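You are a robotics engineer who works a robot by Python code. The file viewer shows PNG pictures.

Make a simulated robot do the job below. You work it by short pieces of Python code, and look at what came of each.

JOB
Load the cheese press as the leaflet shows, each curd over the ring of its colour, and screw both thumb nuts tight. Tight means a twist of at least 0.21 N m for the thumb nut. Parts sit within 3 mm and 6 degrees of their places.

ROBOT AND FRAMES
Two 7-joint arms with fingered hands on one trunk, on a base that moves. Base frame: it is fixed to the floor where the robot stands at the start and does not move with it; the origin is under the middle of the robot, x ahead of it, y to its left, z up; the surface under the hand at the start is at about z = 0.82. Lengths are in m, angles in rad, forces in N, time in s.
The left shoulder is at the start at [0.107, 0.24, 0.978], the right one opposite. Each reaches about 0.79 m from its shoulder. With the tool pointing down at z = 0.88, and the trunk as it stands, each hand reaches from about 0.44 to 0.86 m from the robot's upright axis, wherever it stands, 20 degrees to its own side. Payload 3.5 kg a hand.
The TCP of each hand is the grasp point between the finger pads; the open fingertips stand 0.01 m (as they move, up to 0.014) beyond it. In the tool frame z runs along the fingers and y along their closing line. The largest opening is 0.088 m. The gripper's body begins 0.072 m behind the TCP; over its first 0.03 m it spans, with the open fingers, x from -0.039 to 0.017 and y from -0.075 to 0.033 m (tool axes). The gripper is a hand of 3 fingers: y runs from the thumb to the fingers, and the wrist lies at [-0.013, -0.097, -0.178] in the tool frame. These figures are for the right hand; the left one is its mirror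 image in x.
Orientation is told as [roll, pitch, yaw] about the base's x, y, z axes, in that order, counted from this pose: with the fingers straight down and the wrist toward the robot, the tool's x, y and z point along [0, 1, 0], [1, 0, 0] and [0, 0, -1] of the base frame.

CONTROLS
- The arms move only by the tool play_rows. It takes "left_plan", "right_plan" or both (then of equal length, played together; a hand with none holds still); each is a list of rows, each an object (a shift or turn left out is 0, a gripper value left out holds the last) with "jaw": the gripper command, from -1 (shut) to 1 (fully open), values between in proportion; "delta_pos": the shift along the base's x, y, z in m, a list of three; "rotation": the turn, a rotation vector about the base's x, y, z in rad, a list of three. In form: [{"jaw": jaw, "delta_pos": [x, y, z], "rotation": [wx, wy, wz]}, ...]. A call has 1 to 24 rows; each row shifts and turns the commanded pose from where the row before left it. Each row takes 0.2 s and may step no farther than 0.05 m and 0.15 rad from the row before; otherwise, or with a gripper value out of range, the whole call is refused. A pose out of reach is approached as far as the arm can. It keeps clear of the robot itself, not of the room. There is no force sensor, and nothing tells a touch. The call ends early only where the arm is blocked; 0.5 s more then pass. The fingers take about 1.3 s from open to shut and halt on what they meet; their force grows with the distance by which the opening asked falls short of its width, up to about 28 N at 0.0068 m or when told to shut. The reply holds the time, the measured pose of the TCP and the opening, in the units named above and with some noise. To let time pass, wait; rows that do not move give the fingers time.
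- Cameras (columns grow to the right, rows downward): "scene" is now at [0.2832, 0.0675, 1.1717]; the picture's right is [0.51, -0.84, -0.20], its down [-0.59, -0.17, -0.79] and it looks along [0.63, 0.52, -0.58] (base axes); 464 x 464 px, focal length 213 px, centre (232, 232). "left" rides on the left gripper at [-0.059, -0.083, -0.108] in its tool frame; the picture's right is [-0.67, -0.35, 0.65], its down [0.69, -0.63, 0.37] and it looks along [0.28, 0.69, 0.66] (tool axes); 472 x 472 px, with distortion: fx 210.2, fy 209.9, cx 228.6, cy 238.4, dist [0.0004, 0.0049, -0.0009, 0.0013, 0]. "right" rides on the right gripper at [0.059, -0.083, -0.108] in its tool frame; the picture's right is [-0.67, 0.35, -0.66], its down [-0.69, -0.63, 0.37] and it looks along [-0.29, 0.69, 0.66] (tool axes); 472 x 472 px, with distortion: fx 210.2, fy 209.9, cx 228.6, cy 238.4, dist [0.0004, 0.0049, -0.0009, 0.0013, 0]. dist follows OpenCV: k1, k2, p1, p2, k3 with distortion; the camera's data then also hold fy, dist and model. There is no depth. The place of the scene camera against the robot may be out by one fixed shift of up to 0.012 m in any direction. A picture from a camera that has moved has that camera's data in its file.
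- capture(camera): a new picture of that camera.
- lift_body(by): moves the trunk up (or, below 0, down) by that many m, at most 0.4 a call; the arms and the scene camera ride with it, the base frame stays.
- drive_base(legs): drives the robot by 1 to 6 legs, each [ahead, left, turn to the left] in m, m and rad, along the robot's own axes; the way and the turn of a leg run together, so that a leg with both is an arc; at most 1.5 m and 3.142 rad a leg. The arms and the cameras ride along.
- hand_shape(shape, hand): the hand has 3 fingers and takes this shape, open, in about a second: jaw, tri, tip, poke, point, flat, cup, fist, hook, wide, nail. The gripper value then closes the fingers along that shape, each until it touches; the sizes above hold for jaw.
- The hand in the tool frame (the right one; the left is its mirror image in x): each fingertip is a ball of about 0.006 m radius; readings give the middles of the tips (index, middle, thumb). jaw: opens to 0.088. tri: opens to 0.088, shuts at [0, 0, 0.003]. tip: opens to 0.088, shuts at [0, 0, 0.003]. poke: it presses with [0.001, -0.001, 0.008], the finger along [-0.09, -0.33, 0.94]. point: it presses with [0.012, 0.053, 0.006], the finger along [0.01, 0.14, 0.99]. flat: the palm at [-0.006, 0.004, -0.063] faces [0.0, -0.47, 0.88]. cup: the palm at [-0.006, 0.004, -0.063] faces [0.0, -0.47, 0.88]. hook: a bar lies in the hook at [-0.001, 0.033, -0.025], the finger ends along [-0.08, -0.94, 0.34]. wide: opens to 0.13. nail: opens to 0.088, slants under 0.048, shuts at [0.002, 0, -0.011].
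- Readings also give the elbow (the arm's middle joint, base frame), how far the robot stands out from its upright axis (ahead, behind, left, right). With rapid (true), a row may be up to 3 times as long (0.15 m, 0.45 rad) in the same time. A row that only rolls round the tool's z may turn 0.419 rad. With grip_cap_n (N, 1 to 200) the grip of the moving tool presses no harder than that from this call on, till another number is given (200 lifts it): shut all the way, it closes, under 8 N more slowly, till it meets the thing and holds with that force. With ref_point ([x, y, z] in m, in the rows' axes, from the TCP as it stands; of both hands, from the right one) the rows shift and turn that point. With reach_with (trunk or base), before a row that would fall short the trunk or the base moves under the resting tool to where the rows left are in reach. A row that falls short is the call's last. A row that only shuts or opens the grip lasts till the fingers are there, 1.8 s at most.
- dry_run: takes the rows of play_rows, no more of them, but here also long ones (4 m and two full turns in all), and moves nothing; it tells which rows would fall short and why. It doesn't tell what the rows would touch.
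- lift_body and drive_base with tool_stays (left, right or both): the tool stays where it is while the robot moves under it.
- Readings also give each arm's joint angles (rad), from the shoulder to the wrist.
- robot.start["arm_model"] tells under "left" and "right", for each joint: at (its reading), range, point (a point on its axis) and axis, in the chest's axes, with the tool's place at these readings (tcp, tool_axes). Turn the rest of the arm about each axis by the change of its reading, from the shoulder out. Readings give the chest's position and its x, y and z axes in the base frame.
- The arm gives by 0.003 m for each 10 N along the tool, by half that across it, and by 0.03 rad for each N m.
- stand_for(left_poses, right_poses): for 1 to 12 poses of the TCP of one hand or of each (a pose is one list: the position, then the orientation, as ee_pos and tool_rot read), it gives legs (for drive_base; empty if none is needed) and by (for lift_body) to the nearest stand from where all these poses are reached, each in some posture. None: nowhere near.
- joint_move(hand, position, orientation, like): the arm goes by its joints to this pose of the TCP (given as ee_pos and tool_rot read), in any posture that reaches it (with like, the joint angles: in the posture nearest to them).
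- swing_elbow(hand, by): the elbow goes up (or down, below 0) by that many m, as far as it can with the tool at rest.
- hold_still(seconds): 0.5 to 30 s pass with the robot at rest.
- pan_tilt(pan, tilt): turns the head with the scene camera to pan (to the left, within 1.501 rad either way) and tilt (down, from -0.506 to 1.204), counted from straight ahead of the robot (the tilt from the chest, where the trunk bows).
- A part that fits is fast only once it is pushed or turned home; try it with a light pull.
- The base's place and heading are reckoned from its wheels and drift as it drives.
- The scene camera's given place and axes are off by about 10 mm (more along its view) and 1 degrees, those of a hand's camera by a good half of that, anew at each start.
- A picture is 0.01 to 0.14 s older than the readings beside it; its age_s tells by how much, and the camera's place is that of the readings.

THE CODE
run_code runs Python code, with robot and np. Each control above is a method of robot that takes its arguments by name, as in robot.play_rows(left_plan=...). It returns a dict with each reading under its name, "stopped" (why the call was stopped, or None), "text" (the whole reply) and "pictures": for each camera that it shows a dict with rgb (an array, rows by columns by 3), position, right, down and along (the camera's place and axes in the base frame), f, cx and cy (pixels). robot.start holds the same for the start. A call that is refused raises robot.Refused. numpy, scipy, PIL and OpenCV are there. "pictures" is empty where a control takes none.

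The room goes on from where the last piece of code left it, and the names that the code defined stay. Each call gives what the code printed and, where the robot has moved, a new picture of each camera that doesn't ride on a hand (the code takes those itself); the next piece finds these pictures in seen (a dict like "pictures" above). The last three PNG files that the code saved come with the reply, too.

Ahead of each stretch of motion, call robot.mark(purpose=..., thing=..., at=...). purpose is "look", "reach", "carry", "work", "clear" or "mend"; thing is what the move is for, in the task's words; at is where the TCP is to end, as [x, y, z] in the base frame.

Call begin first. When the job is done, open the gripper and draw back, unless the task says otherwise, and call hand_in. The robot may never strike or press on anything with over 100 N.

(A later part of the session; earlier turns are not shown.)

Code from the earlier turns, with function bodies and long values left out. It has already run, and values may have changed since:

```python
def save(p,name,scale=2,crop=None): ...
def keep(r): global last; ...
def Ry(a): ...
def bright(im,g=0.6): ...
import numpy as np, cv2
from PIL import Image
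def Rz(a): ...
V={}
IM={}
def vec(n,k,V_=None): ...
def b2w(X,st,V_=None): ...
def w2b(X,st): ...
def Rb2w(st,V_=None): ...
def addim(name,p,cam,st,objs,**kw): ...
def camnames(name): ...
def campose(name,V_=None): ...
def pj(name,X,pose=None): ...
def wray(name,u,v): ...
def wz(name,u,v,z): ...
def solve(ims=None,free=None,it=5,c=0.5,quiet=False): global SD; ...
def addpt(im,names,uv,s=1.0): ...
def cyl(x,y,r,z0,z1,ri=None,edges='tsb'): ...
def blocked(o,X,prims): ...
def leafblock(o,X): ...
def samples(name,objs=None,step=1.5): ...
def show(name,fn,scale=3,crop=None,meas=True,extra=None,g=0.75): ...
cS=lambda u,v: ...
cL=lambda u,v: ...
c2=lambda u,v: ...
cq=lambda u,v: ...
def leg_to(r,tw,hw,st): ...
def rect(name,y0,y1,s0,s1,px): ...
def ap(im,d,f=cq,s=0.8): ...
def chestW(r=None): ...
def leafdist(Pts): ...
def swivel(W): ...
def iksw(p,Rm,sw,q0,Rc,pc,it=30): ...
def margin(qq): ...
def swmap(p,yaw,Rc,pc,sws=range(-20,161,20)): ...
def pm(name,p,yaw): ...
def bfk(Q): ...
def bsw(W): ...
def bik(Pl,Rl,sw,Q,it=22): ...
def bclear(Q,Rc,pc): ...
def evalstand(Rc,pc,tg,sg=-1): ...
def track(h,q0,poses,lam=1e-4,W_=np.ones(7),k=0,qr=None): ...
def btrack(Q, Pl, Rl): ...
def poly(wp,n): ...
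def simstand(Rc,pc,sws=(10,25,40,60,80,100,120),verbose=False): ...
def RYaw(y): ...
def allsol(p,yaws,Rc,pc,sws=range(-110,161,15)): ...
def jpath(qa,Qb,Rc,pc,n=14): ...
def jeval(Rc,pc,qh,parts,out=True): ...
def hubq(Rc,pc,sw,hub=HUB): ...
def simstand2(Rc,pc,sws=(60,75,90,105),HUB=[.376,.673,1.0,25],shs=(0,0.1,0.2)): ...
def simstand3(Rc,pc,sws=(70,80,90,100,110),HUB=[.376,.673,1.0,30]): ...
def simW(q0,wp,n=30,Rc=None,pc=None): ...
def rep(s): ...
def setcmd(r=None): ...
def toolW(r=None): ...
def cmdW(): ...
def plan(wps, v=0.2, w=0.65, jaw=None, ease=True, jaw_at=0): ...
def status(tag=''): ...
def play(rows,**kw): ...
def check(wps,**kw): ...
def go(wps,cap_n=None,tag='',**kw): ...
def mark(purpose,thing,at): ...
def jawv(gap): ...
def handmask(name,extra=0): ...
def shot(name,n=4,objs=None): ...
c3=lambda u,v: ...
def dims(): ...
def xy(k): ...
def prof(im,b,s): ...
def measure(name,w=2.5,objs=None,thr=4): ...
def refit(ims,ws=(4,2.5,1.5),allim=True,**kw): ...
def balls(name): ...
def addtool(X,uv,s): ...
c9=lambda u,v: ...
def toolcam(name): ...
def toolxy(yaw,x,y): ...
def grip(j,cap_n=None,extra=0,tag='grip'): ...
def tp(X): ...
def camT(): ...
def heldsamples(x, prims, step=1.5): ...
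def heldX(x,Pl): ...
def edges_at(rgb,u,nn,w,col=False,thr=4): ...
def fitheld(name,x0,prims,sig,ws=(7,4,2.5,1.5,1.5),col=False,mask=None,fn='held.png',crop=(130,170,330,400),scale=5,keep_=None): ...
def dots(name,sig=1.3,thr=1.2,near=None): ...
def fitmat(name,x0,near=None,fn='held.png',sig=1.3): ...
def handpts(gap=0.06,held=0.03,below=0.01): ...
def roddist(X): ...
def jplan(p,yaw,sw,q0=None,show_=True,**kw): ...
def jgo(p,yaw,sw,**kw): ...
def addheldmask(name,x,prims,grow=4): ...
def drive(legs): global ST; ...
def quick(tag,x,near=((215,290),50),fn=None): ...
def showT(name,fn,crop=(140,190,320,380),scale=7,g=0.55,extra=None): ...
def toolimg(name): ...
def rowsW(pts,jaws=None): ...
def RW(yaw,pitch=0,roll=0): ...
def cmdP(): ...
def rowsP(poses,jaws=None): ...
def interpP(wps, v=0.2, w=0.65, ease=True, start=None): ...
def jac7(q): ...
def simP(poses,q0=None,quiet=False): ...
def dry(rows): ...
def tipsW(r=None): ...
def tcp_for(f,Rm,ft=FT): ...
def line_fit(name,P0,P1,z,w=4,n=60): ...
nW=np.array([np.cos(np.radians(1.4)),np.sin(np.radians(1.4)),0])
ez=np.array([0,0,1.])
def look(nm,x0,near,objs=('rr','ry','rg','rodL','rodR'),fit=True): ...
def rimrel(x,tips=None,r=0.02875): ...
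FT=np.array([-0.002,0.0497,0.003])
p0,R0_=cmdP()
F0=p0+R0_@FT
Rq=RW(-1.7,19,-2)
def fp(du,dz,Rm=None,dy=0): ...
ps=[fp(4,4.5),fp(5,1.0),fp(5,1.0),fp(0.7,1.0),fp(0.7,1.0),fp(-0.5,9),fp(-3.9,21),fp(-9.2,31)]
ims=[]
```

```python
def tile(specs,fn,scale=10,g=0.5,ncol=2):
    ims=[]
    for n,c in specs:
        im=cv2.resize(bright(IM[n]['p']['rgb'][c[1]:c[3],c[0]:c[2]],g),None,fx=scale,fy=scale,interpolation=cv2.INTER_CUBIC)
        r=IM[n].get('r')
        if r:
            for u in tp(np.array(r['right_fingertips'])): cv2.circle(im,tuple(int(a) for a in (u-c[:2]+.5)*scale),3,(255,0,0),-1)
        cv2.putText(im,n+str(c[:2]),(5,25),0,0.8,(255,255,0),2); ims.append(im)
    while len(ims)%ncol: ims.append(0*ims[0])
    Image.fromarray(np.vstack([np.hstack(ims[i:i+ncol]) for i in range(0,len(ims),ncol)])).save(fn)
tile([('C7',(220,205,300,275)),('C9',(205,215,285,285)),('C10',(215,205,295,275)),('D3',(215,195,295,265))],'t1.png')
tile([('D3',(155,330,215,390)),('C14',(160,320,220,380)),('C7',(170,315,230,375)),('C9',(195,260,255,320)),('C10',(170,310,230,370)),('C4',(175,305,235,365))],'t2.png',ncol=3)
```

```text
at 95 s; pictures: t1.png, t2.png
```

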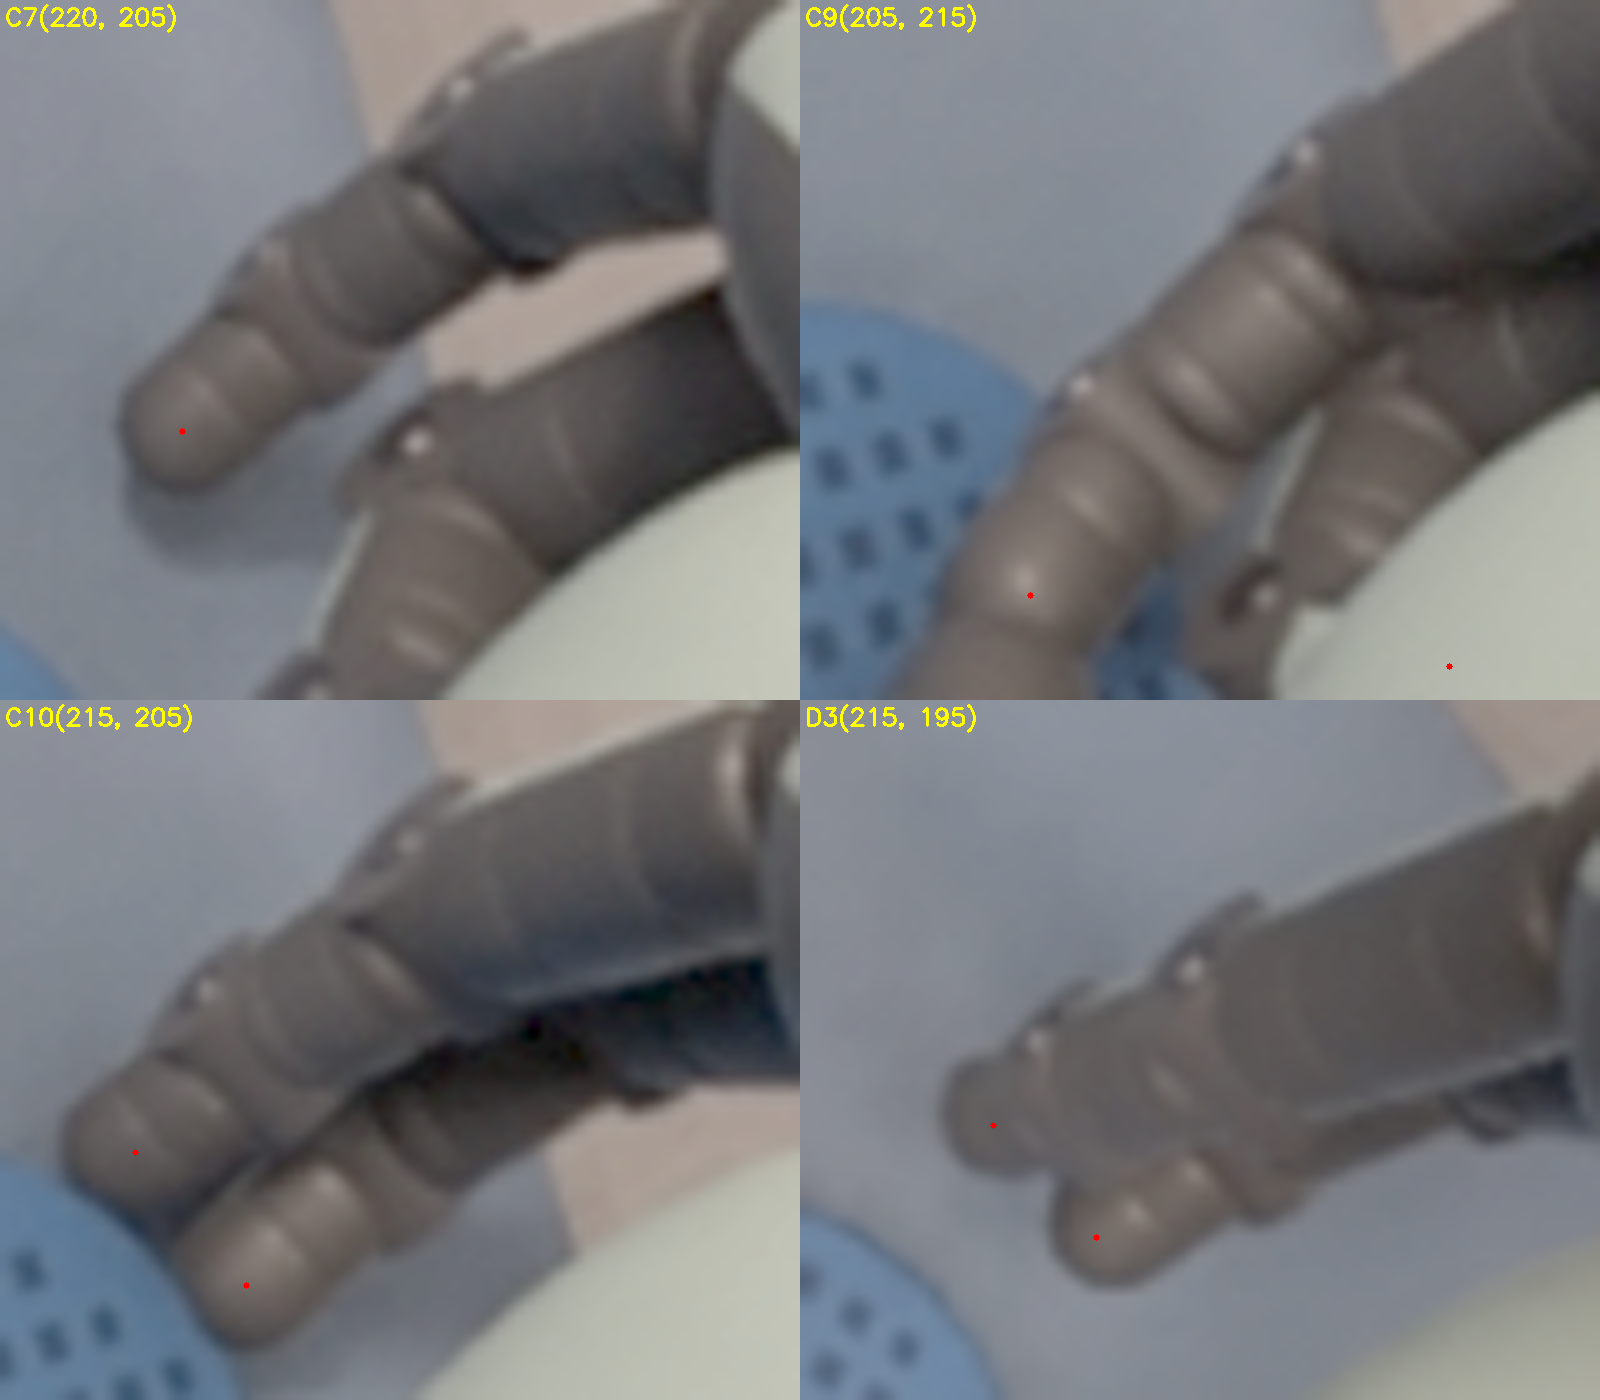

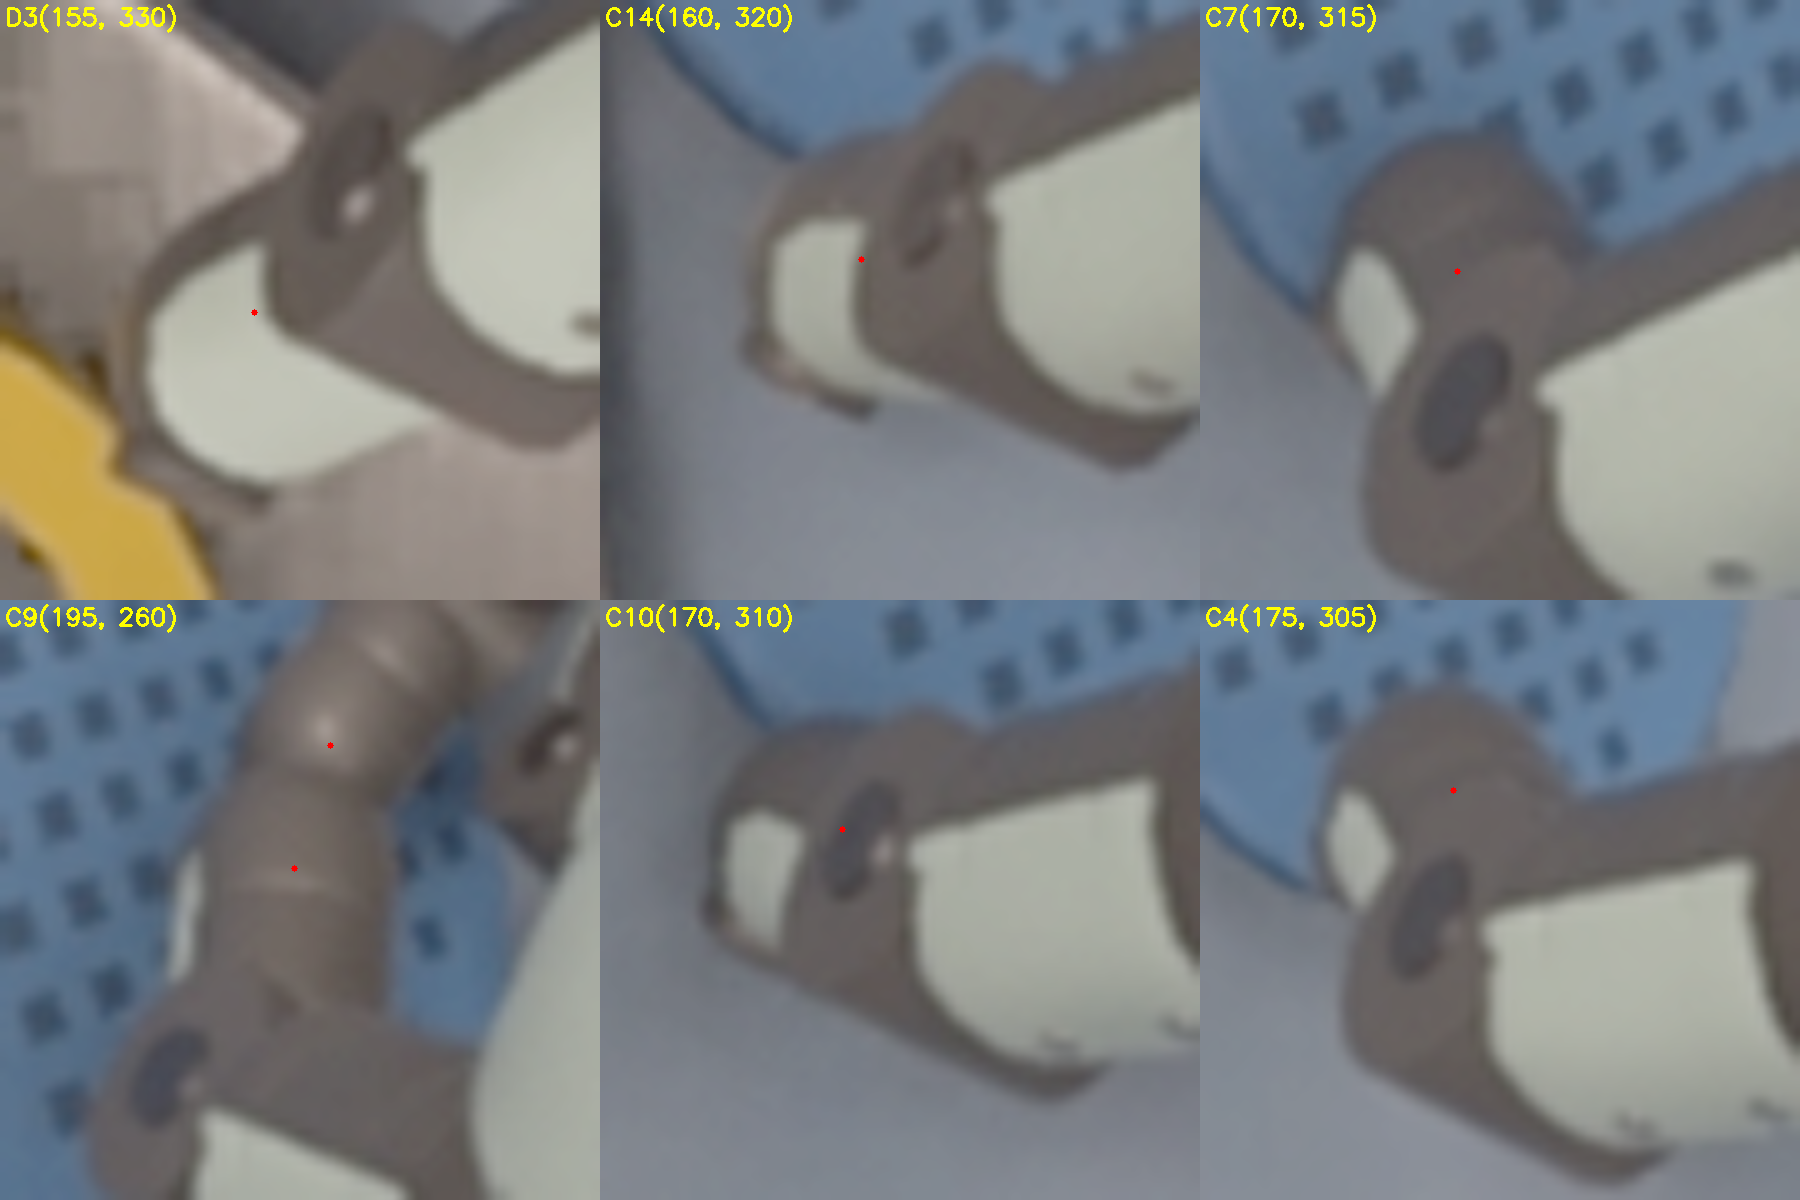

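```python
def rayT(u,v):
    o,d=wray('TOOL',u,v); o2=w2b(o,0); return o2,w2b(o+d,0)-o2
def atx(u,v,x):
    o,d=rayT(u,v); return o+d*(x-o[0])/d[0]
def px(t,c,s=10,off=(0,0)): return (c[0]+(t[0]-off[0])/s-.5,c[1]+(t[1]-off[1])/s-.5)
for n,A,B,J in [('D3',px((103,468),(155,330)),px((270,510),(155,330)),px((350,175),(155,330))),('C14',px((742,355),(160,320),off=(600,0)),px((872,416),(160,320),off=(600,0)),px((935,205),(160,320),off=(600,0)))]:
    tip=np.array(IM[n]['r']['right_fingertips'][2])
    for w in [0.003,0.004,0.005,0.006]: print(n,w,((atx(*A,tip[0]+w)-tip)*1000).round(1),((atx(*B,tip[0]-w)-tip)*1000).round(1))
    for w in [0.008,0.010]: print('   IP',((atx(*J,tip[0]+w)-tip)*1000).round(1))
for n,c,off,D,P_,Cc in [('C7',(220,205),(0,0),(258,265),(445,100),(185,425)),('C9',(205,215),(800,0),(1072,395),(1290,168),(1035,580)),('C10',(215,205),(0,700),(197,1000),(395,855),(130,1140)),('D3',(215,195),(800,700),(1030,1050),(1185,975),(1003,1117))]:
    tip=np.array(IM[n]['r']['right_fingertips'][0]); out=[]
    for xj in [0.006,0.007]:
        d=atx(*px(D,c,off=off),tip[0]+xj+0.001)-tip; p_=atx(*px(P_,c,off=off),tip[0]+xj+0.004)-tip
        print(n,tip,'DIP',(d*1000).round(1),'len',round(np.hypot(d[1],d[2])*1000,1),'slant',round(np.degrees(np.arctan2(d[1],-d[2]))),'PIP',(p_*1000).round(1),'len',round(np.linalg.norm((p_-d)[1:])*1000,1))
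```

```text
D3 0.003 [ 3.  -8.9  1.2] [-3.  -7.6 -5. ]
D3 0.004 [ 4.  -9.2 -0.9] [-4.  -7.3 -3.2]
D3 0.005 [ 5.  -9.5 -3. ] [-5.  -7.  -1.4]
D3 0.006 [ 6.  -9.8 -5.1] [-6.  -6.7  0.4]
   IP [  8.    2.6 -18.3]
   IP [ 10.    1.4 -22.2]
C14 0.003 [ 3.  -6.8  1.6] [-3.  -6.8 -3.3]
C14 0.004 [ 4.  -7.3 -0.6] [-4.  -6.3 -1.5]
C14 0.005 [ 5.  -7.8 -2.7] [-5.  -5.9  0.4]
C14 0.006 [ 6.  -8.3 -4.9] [-6.  -5.4  2.3]
   IP [  8.   -2.2 -20.4]
   IP [ 10.   -3.5 -24.3]
C7 [ 0.0005  0.0367 -0.002 ] DIP [  7.    5.7 -12.6] len 13.8 slant 24 PIP [ 10.    8.3 -32.9] len 20.4
C7 [ 0.0005  0.0367 -0.002 ] DIP [  8.    3.3 -14.5] len 14.9 slant 13 PIP [ 11.    5.7 -34.5] len 20.1
C9 [ 0.0029  0.0043 -0.0101] DIP [ 7.   9.5 -6.3] len 11.4 slant 56 PIP [ 10.   18.5 -25.2] len 20.9
C9 [ 0.0029  0.0043 -0.0101] DIP [ 8.   7.6 -8.4] len 11.3 slant 42 PIP [ 11.   16.3 -26.9] len 20.5
C10 [0.005  0.032  0.0025] DIP [  7.    4.1 -12.1] len 12.8 slant 19 PIP [ 10.    1.8 -36. ] len 23.9
C10 [0.005  0.032  0.0025] DIP [  8.    1.6 -14.4] len 14.5 slant 7 PIP [ 11.   -0.8 -37.8] len 23.5
D3 [0.0053 0.0481 0.0037] DIP [  7.   -7.2 -15. ] len 16.6 slant -26 PIP [ 10.  -17.3 -37.7] len 24.8
D3 [0.0053 0.0481 0.0037] DIP [  8.   -9.8 -17.2] len 19.8 slant -30 PIP [ 11.  -19.8 -39.5] len 24.5
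at 95 s; pictures: none, as the robot has not moved
```

```python
mark('mend','fallen blue mat',[0.485,0.755,0.83])
keep(robot.hand_shape(shape='nail',hand='right')); print(last['right_fingertips'],last['right_finger_gap'])
Rn=RW(1.4,14); IT=np.array([0.002,0.014,-0.008]); OFF=np.array([0.003,-0.0005,0.002])
p0,R0_=cmdP()
ws=[(p0+[0.03,-0.003,-0.008],RW(0,16)),(tcp_for([0.499,0.7557,0.839],Rn,IT)-OFF,Rn)]
ps=interpP(ws,v=0.06); simP(ps)
play(rowsP(ps,[-0.55]*len(ps))+[dict(jaw=-0.55)],grip_cap_n=30); status(); print(last['right_fingertips'],tipsW())
shot('E1',objs=['rr','ry','rg','rodL','rodR']); save(IM['E1']['p'],'E1.png',5,(130,170,330,400))
```

```text
[[0.0013, 0.0498, 0.0016], [-0.0069, -0.0024, -0.0382], [0.0, -0.0495, 0.0013]] 0.0772
sim: min clr 0.062 min margin 0.52 (row 0) sw 72..76 end q [-0.47  1.2  -0.    1.25  1.22 -0.99  1.54]
 t 97.9 tcp [0.4819 0.7547 0.8358] yaw 1.5 err mm [1.4 0.9 3.2] mrad [-3. -4. -2.] gap 0.0172 q [-0.48  1.2   0.    1.25  1.23 -0.99  1.53] sw 76 clr 0.063 
[[0.0029, 0.0108, -0.0121], [-0.0079, -0.0028, -0.0411], [0.0029, -0.0139, -0.0131]] [[0.4952 0.758  0.845 ]
 [0.4892 0.7472 0.8764]
 [0.4715 0.7574 0.8518]]
at 98 s; pictures: scene, E1.png
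```

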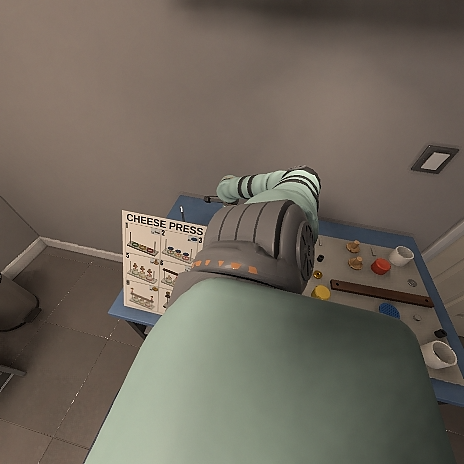

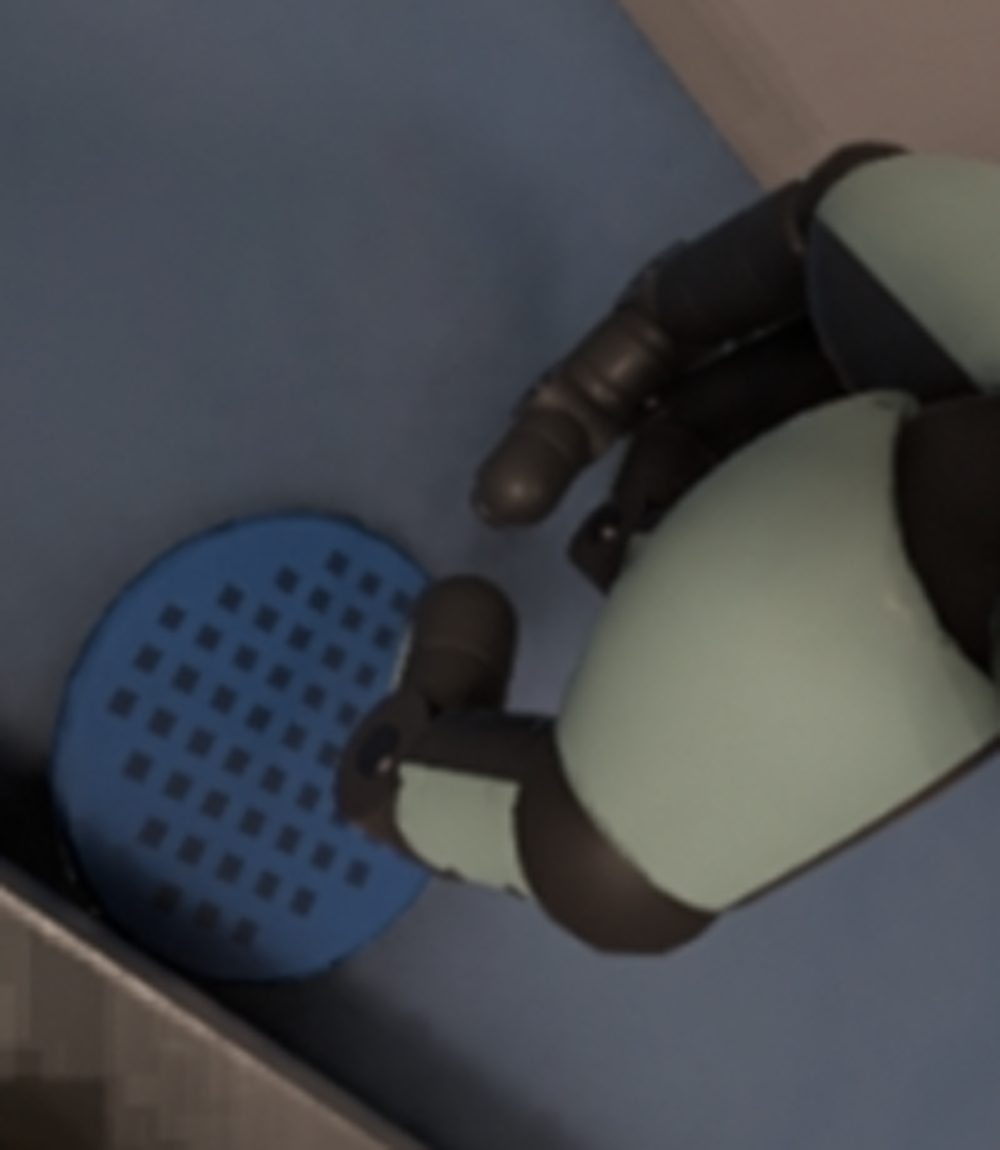

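```python
x=look('E2',[0,-0.022,0.018,-0.24,0],((184,318),48)); rimrel(x)
tile([('E2',(205,240,265,300))],'t1.png',scale=15,ncol=1)
pt,Rt=toolimg('E2'); print(pt+np.array(last['right_fingertips'])@Rt.T)
```

```text
{'E2': (212, 0.17)}
tool img [0.4826 0.7538 0.8349] read [0.4819 0.7547 0.8358] cmd [0.4805 0.7538 0.8326]
mat mm [  1.33 -22.59  17.58] tilt deg [-13.7   0.6] n 44 res 0.07 miss 3
mat W [0.4564 0.7543 0.8232] normal [ 0.003 -0.007  1.   ]
tips: out of rim mm [ 10.7   5.4 -13. ] above mid-plane [20.9 52.5 27.7]
[[0.4959 0.7571 0.8441]
 [0.4899 0.7462 0.8756]
 [0.4721 0.7564 0.851 ]]
at 98 s; pictures: held.png, t1.png
```

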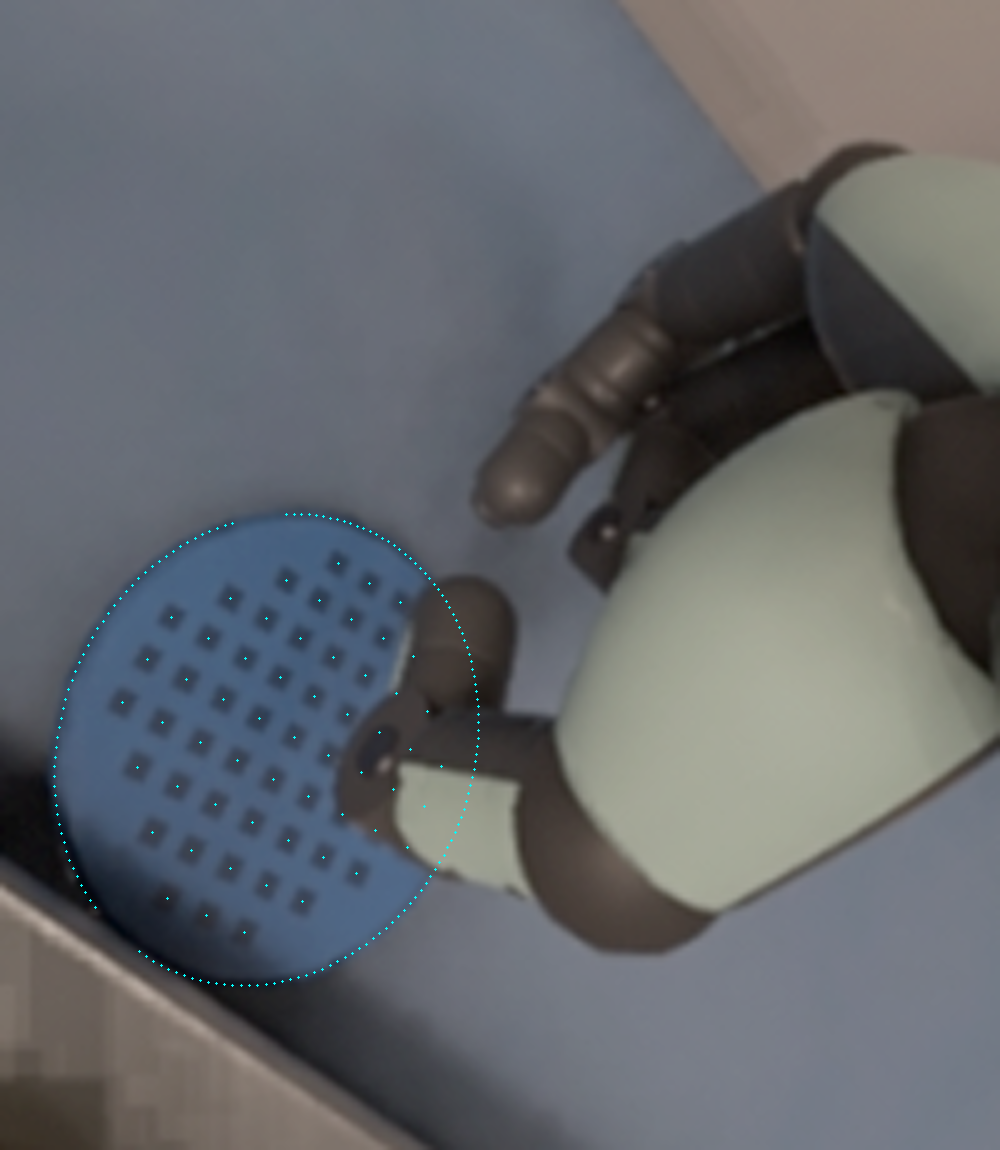

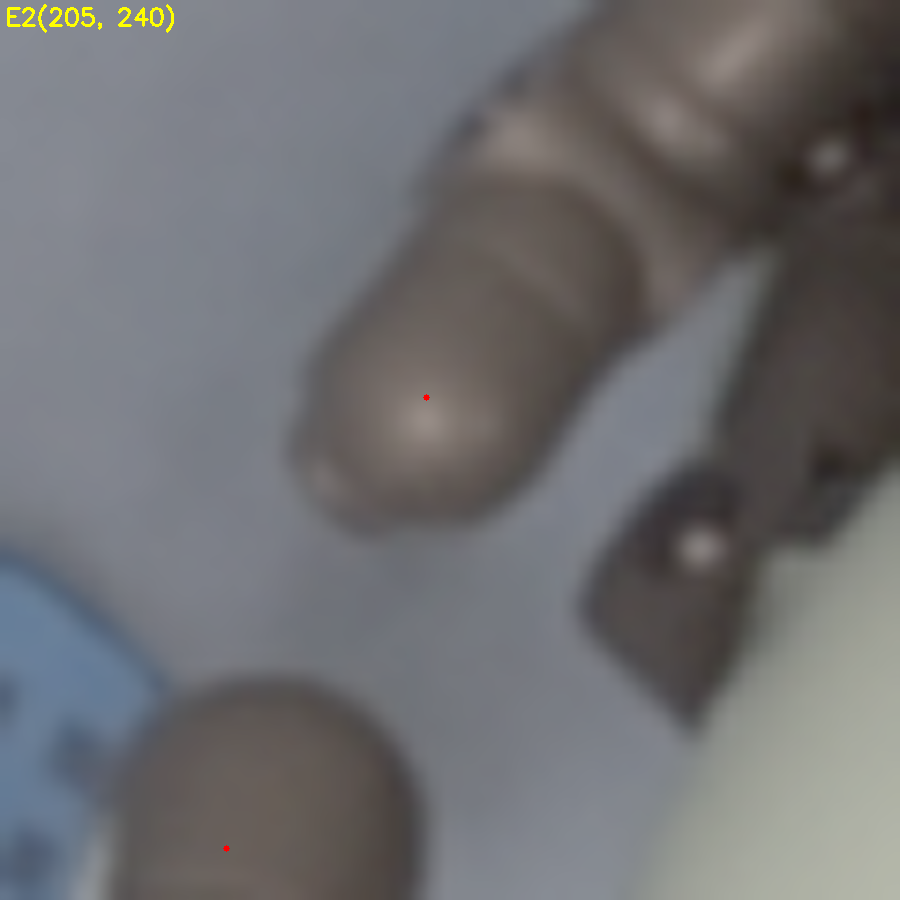

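```python
tip=np.array(last['right_fingertips'][0]); c=(205,240)
for x0 in [-0.001,0,0.001]:
    ball=atx(*px((432,400),c,15),tip[0]+x0); e=atx(*px((328,495),c,15),tip[0]+x0)
    d=Rt@(e-ball); print(x0,'ball',((ball-tip)*1000).round(1),'edge-ball tool',((e-ball)*1000).round(1),'W',(d*1000).round(1),'r',round(122/15*np.linalg.norm(ball-camT())/210*1000,1))
for w in [.002,.003,.004]: print(w,((atx(*px((287,450),c,15),tip[0]+w)-tip)*1000).round(1),((atx(*px((372,537),c,15),tip[0]-w)-tip)*1000).round(1))
```

```text
-0.001 ball [-1.   1.2  1.2] edge-ball tool [ 0.  -4.1  5. ] W [-5.1 -0.2 -3.9] r 5.6
0 ball [ 0.  -0.4 -0.6] edge-ball tool [ 0. -4.  5.] W [-5.  -0.2 -3.9] r 5.5
0.001 ball [ 1.  -2.  -2.4] edge-ball tool [ 0.  -3.9  4.9] W [-4.9 -0.2 -3.8] r 5.4
0.002 [ 2.  -2.8  6. ] [-2.  -5.7  2.7]
0.003 [ 3.  -4.4  4. ] [-3.  -4.3  4.5]
0.004 [ 4. -6.  2.] [-4.  -2.9  6.3]
at 98 s; pictures: none, as the robot has not moved
```

```python
p0,R0_=cmdP(); p1=p0+[0.001,-0.002,-0.018]
ps=[(p0+[0.001,-0.002,-0.011],R0_),(p1,R0_),(p1,R0_)]
play(rowsP(ps)); status(); print(last['right_fingertips'])
x=look('E3',[0.003,-0.028,0.001,-0.24,0],((184,335),56)); rimrel(x)
```

```text
t 99.0 tcp [0.4844 0.7516 0.8188] yaw 1.6 err mm [ 2.9 -0.3  4.2] mrad [-6. -4. -4.] gap 0.0206 q [-0.43  1.16 -0.02  1.18  1.2  -0.95  1.49] sw 78 clr 0.051 
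[[0.0023, 0.0148, -0.0106], [-0.0084, -0.003, -0.0387], [0.0012, -0.0158, -0.0122]]
{'E3': (151, 0.15)}
tool img [0.4849 0.7514 0.8184] read [0.4844 0.7516 0.8188] cmd [0.4815 0.7518 0.8146]
mat mm [  3.91 -28.77   1.99] tilt deg [-13.5   0.2] n 35 res 0.08 miss 5
mat W [0.4564 0.7545 0.8232] normal [ 0.001 -0.002  1.   ]
tips: out of rim mm [ 16.6   7.9 -12.6] above mid-plane [ 2.1 33.6 10.8]
at 99 s; pictures: scene, held.png
```

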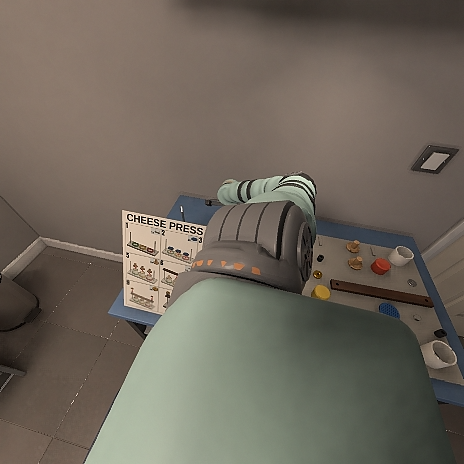

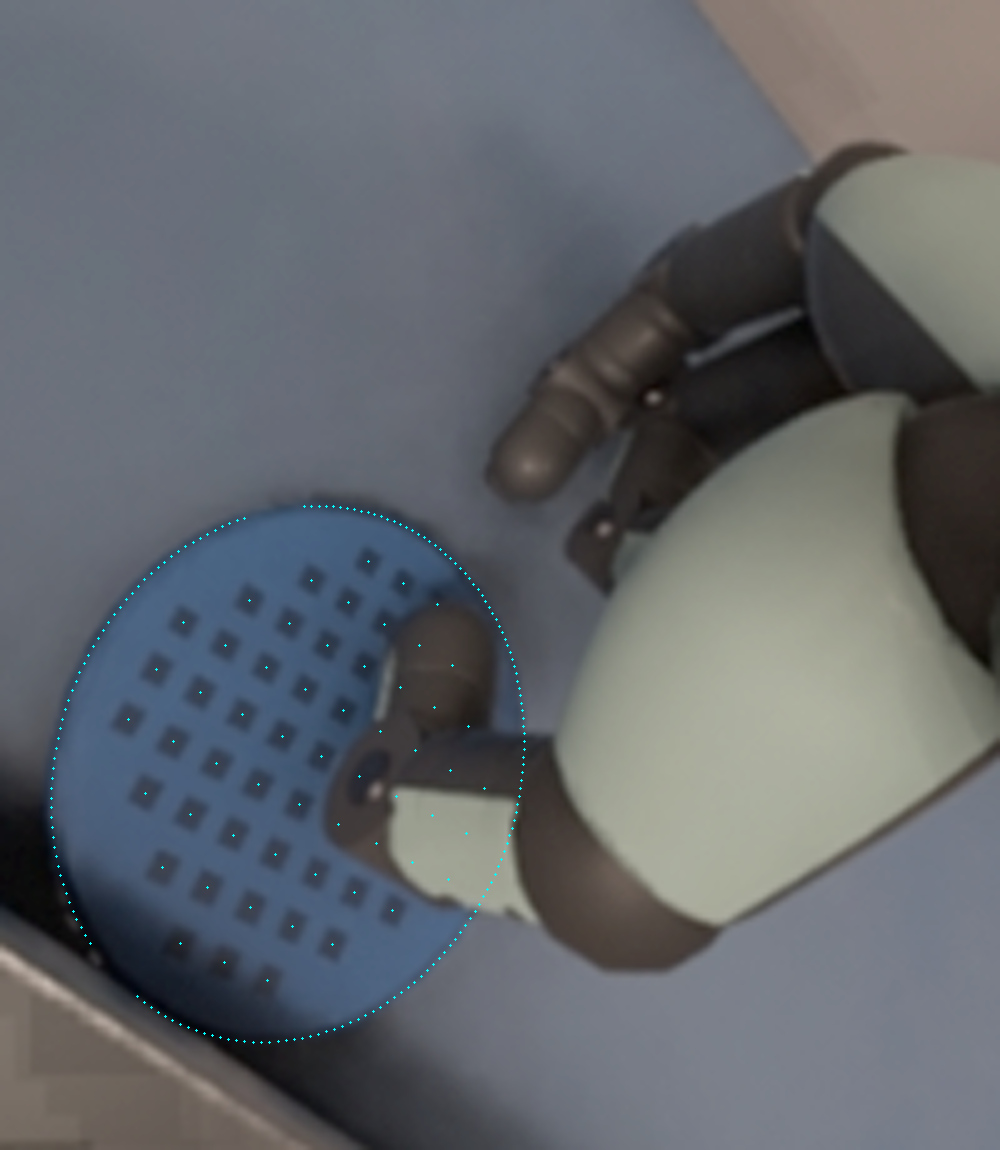

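```python
p0,R0_=cmdP()
ps=[(p0-0.006*nW,R0_),(p0-0.0115*nW,R0_),(p0-0.0145*nW,R0_)]
play(rowsP(ps)); status(); print(last['right_fingertips'])
x=look('E4',[0.004,-0.015,-0.001,-0.24,0],((196,315),54)); rimrel(x)
tile([('E3',(205,235,265,295)),('E4',(205,235,265,295))],'t1.png',scale=13)
```

```text
t 100.0 tcp [0.4695 0.7519 0.8192] yaw 1.6 err mm [2.4 0.4 4.6] mrad [-12.  -2.  -3.] gap 0.0207 q [-0.47  1.17 -0.02  1.26  1.15 -0.97  1.57] sw 77 clr 0.054 
[[0.0017, 0.0171, -0.0105], [-0.0084, -0.003, -0.0387], [0.0012, -0.0158, -0.0122]]
{'E4': (269, 0.17)}
tool img [0.4716 0.752  0.8199] read [0.4695 0.7519 0.8192] cmd [0.467  0.7515 0.8146]
mat mm [  2.92 -15.39  -0.55] tilt deg [-13.2  -0. ] n 31 res 0.06 miss 4
mat W [0.4566 0.7545 0.8239] normal [ 0. -0.  1.]
tips: out of rim mm [  5.2  -5.1 -25.9] above mid-plane [ 2.3 34.3 11.4]
at 100 s; pictures: scene, held.png, t1.png
```

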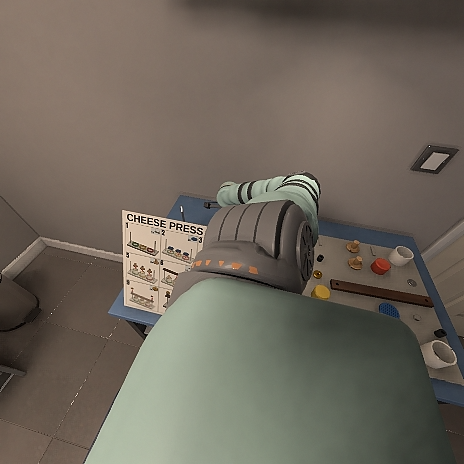

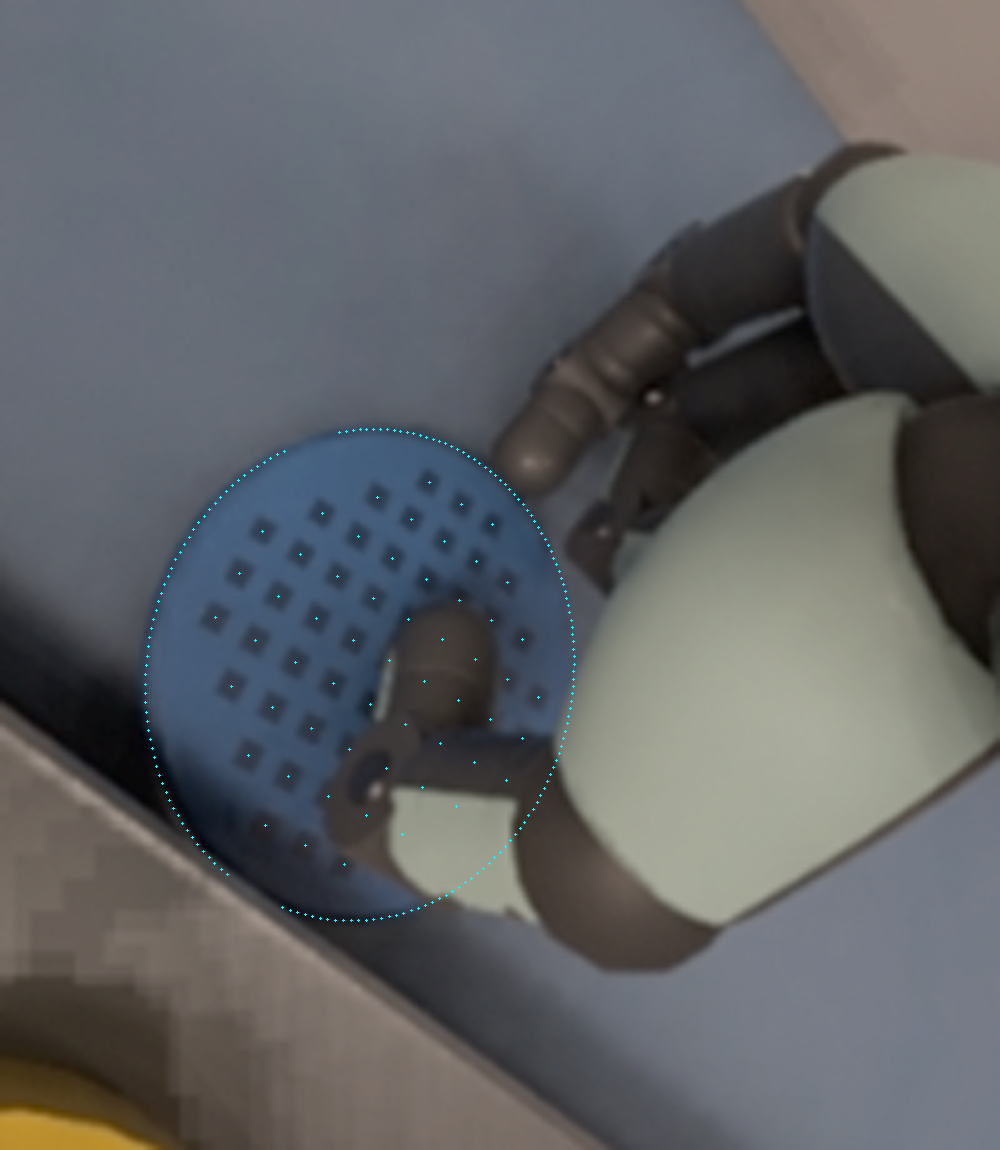

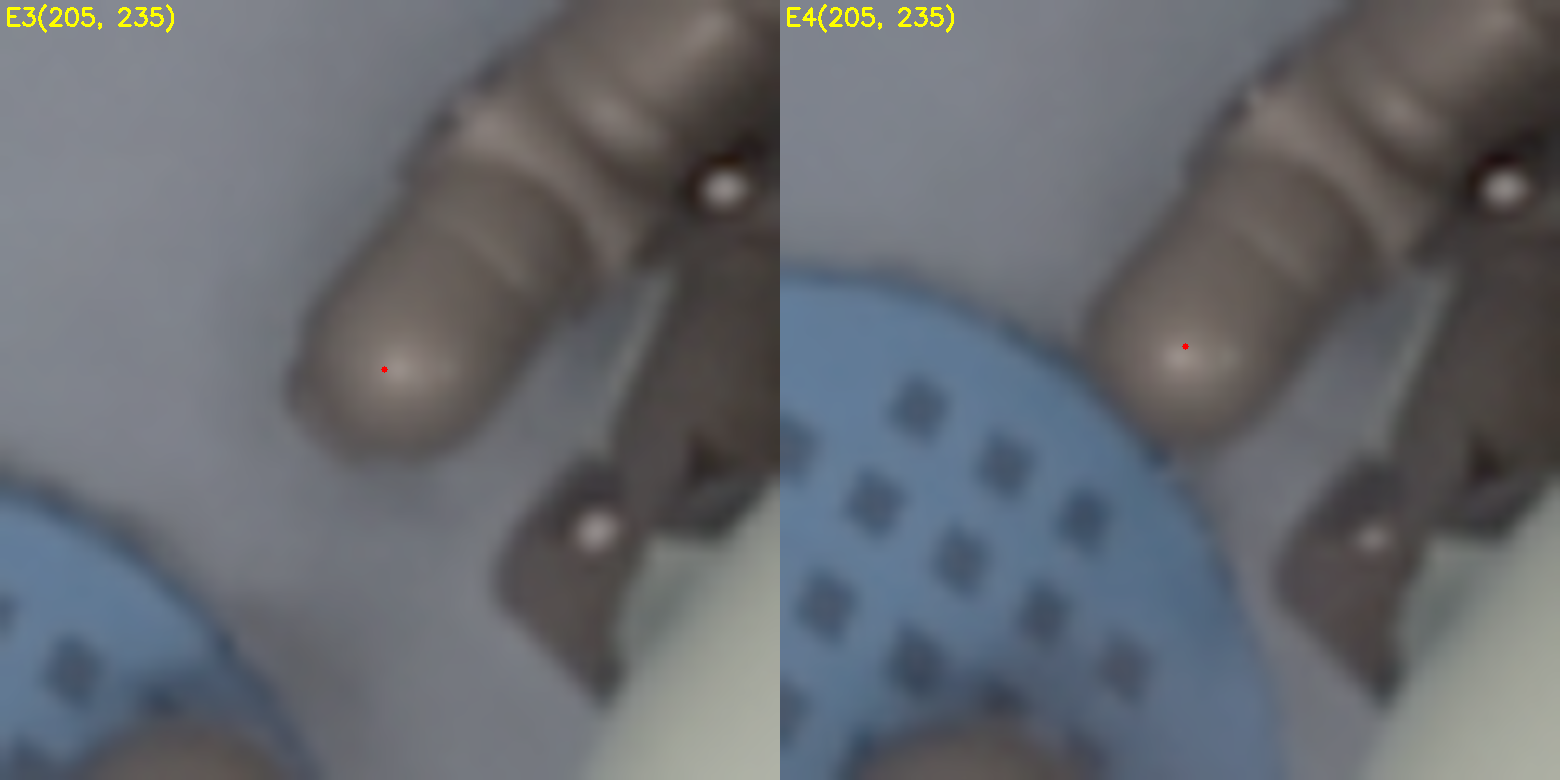

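```python
p0,R0_=cmdP(); PA=p0.copy()
ps=[(p0+a*1e-3*nW+b*1e-3*ez,R0_) for a,b in [(-2,0),(-2.6,4),(-3.8,12),(-6.6,21),(-11.6,31)]]
play(rowsP(ps)); status(); print(last['right_fingertips'])
shot('E5',objs=['rr','ry','rg','rodL','rodR']); save(IM['E5']['p'],'E5.png',5,(130,170,330,400))
```

```text
t 101.4 tcp [0.4626 0.7519 0.8498] yaw 1.6 err mm [7.1 0.7 4.2] mrad [-9. -3. -4.] gap 0.0248 q [-0.6   1.24  0.06  1.41  1.19 -1.02  1.67] sw 73 clr 0.079 
[[0.0019, 0.0195, -0.0104], [-0.0084, -0.003, -0.0387], [0.0022, -0.0174, -0.0115]]
at 102 s; pictures: scene, E5.png
```

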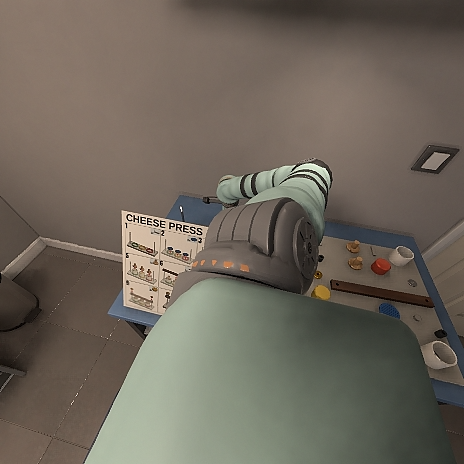

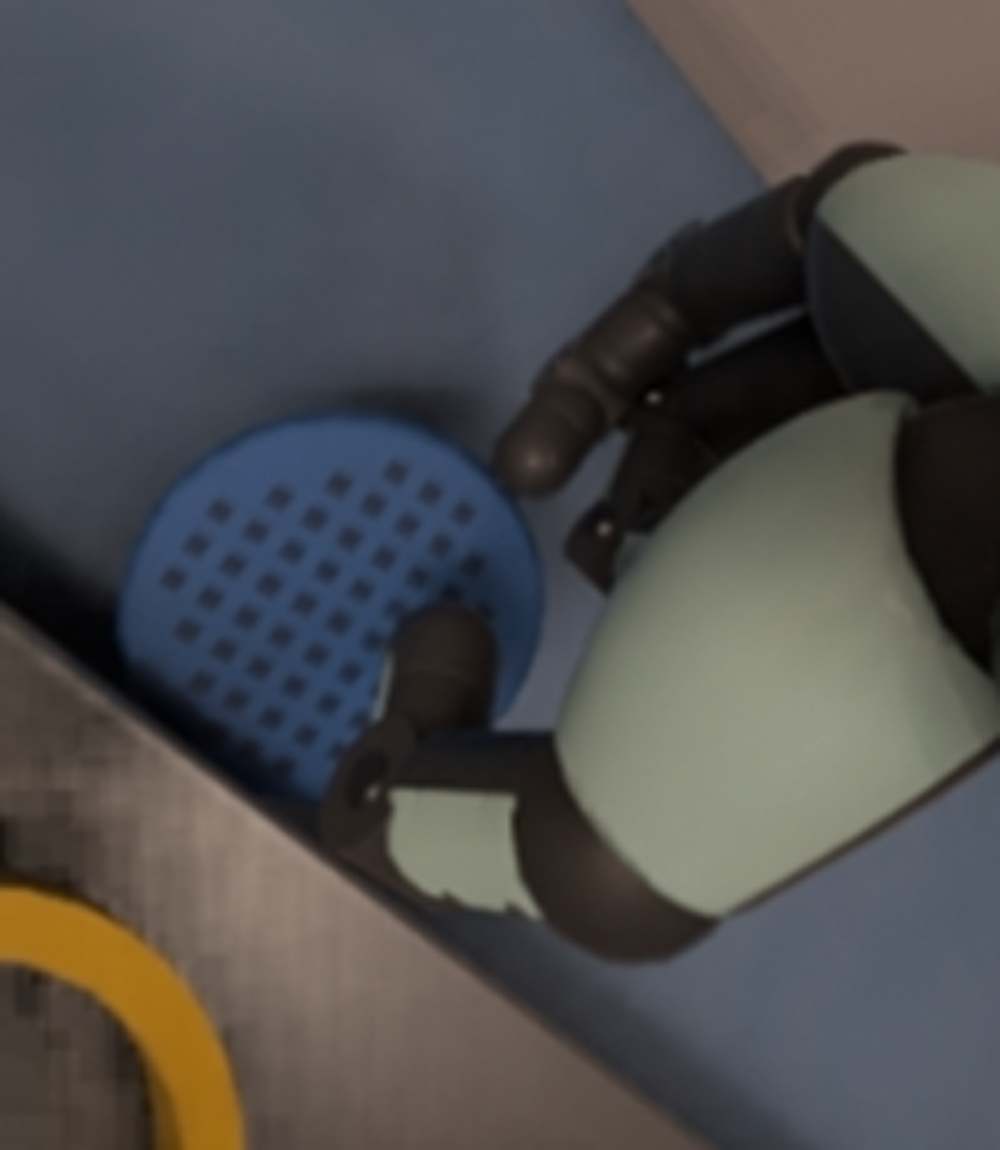

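```python
x=look('E6',[0.003,-0.013,0.008,0.3,0],((196,292),46)); rimrel(x)
pt,Rt=toolimg('E6'); print(pt+np.array(last['right_fingertips'])@Rt.T)
E=line_fit('E6',[0.4235,0.85],[0.428,0.65],V['base_z']); c_=np.polyfit(E[:,1]-0.756,E[:,0],1); print(len(E),c_)
tile([('E6',(205,235,265,295))],'t1.png',scale=13,ncol=1)
```

```text
{'E6': (607, 0.21)}
tool img [0.462  0.7501 0.8506] read [0.4626 0.7519 0.8498] cmd [0.4554 0.7512 0.8456]
mat mm [  6.59 -24.36   1.79] tilt deg [14.2  5.6] n 10 res 0.32 miss 23
mat W [0.4377 0.756  0.8546] normal [ 0.465 -0.085  0.881]
tips: out of rim mm [ 10.8 -13.6 -24.2] above mid-plane [22.9 45.7 14.9]
[[0.4833 0.7525 0.8562]
 [0.4683 0.7418 0.889 ]
 [0.4477 0.7519 0.8659]]
60 [-0.0178  0.4266]
at 102 s; pictures: held.png, t1.png
```

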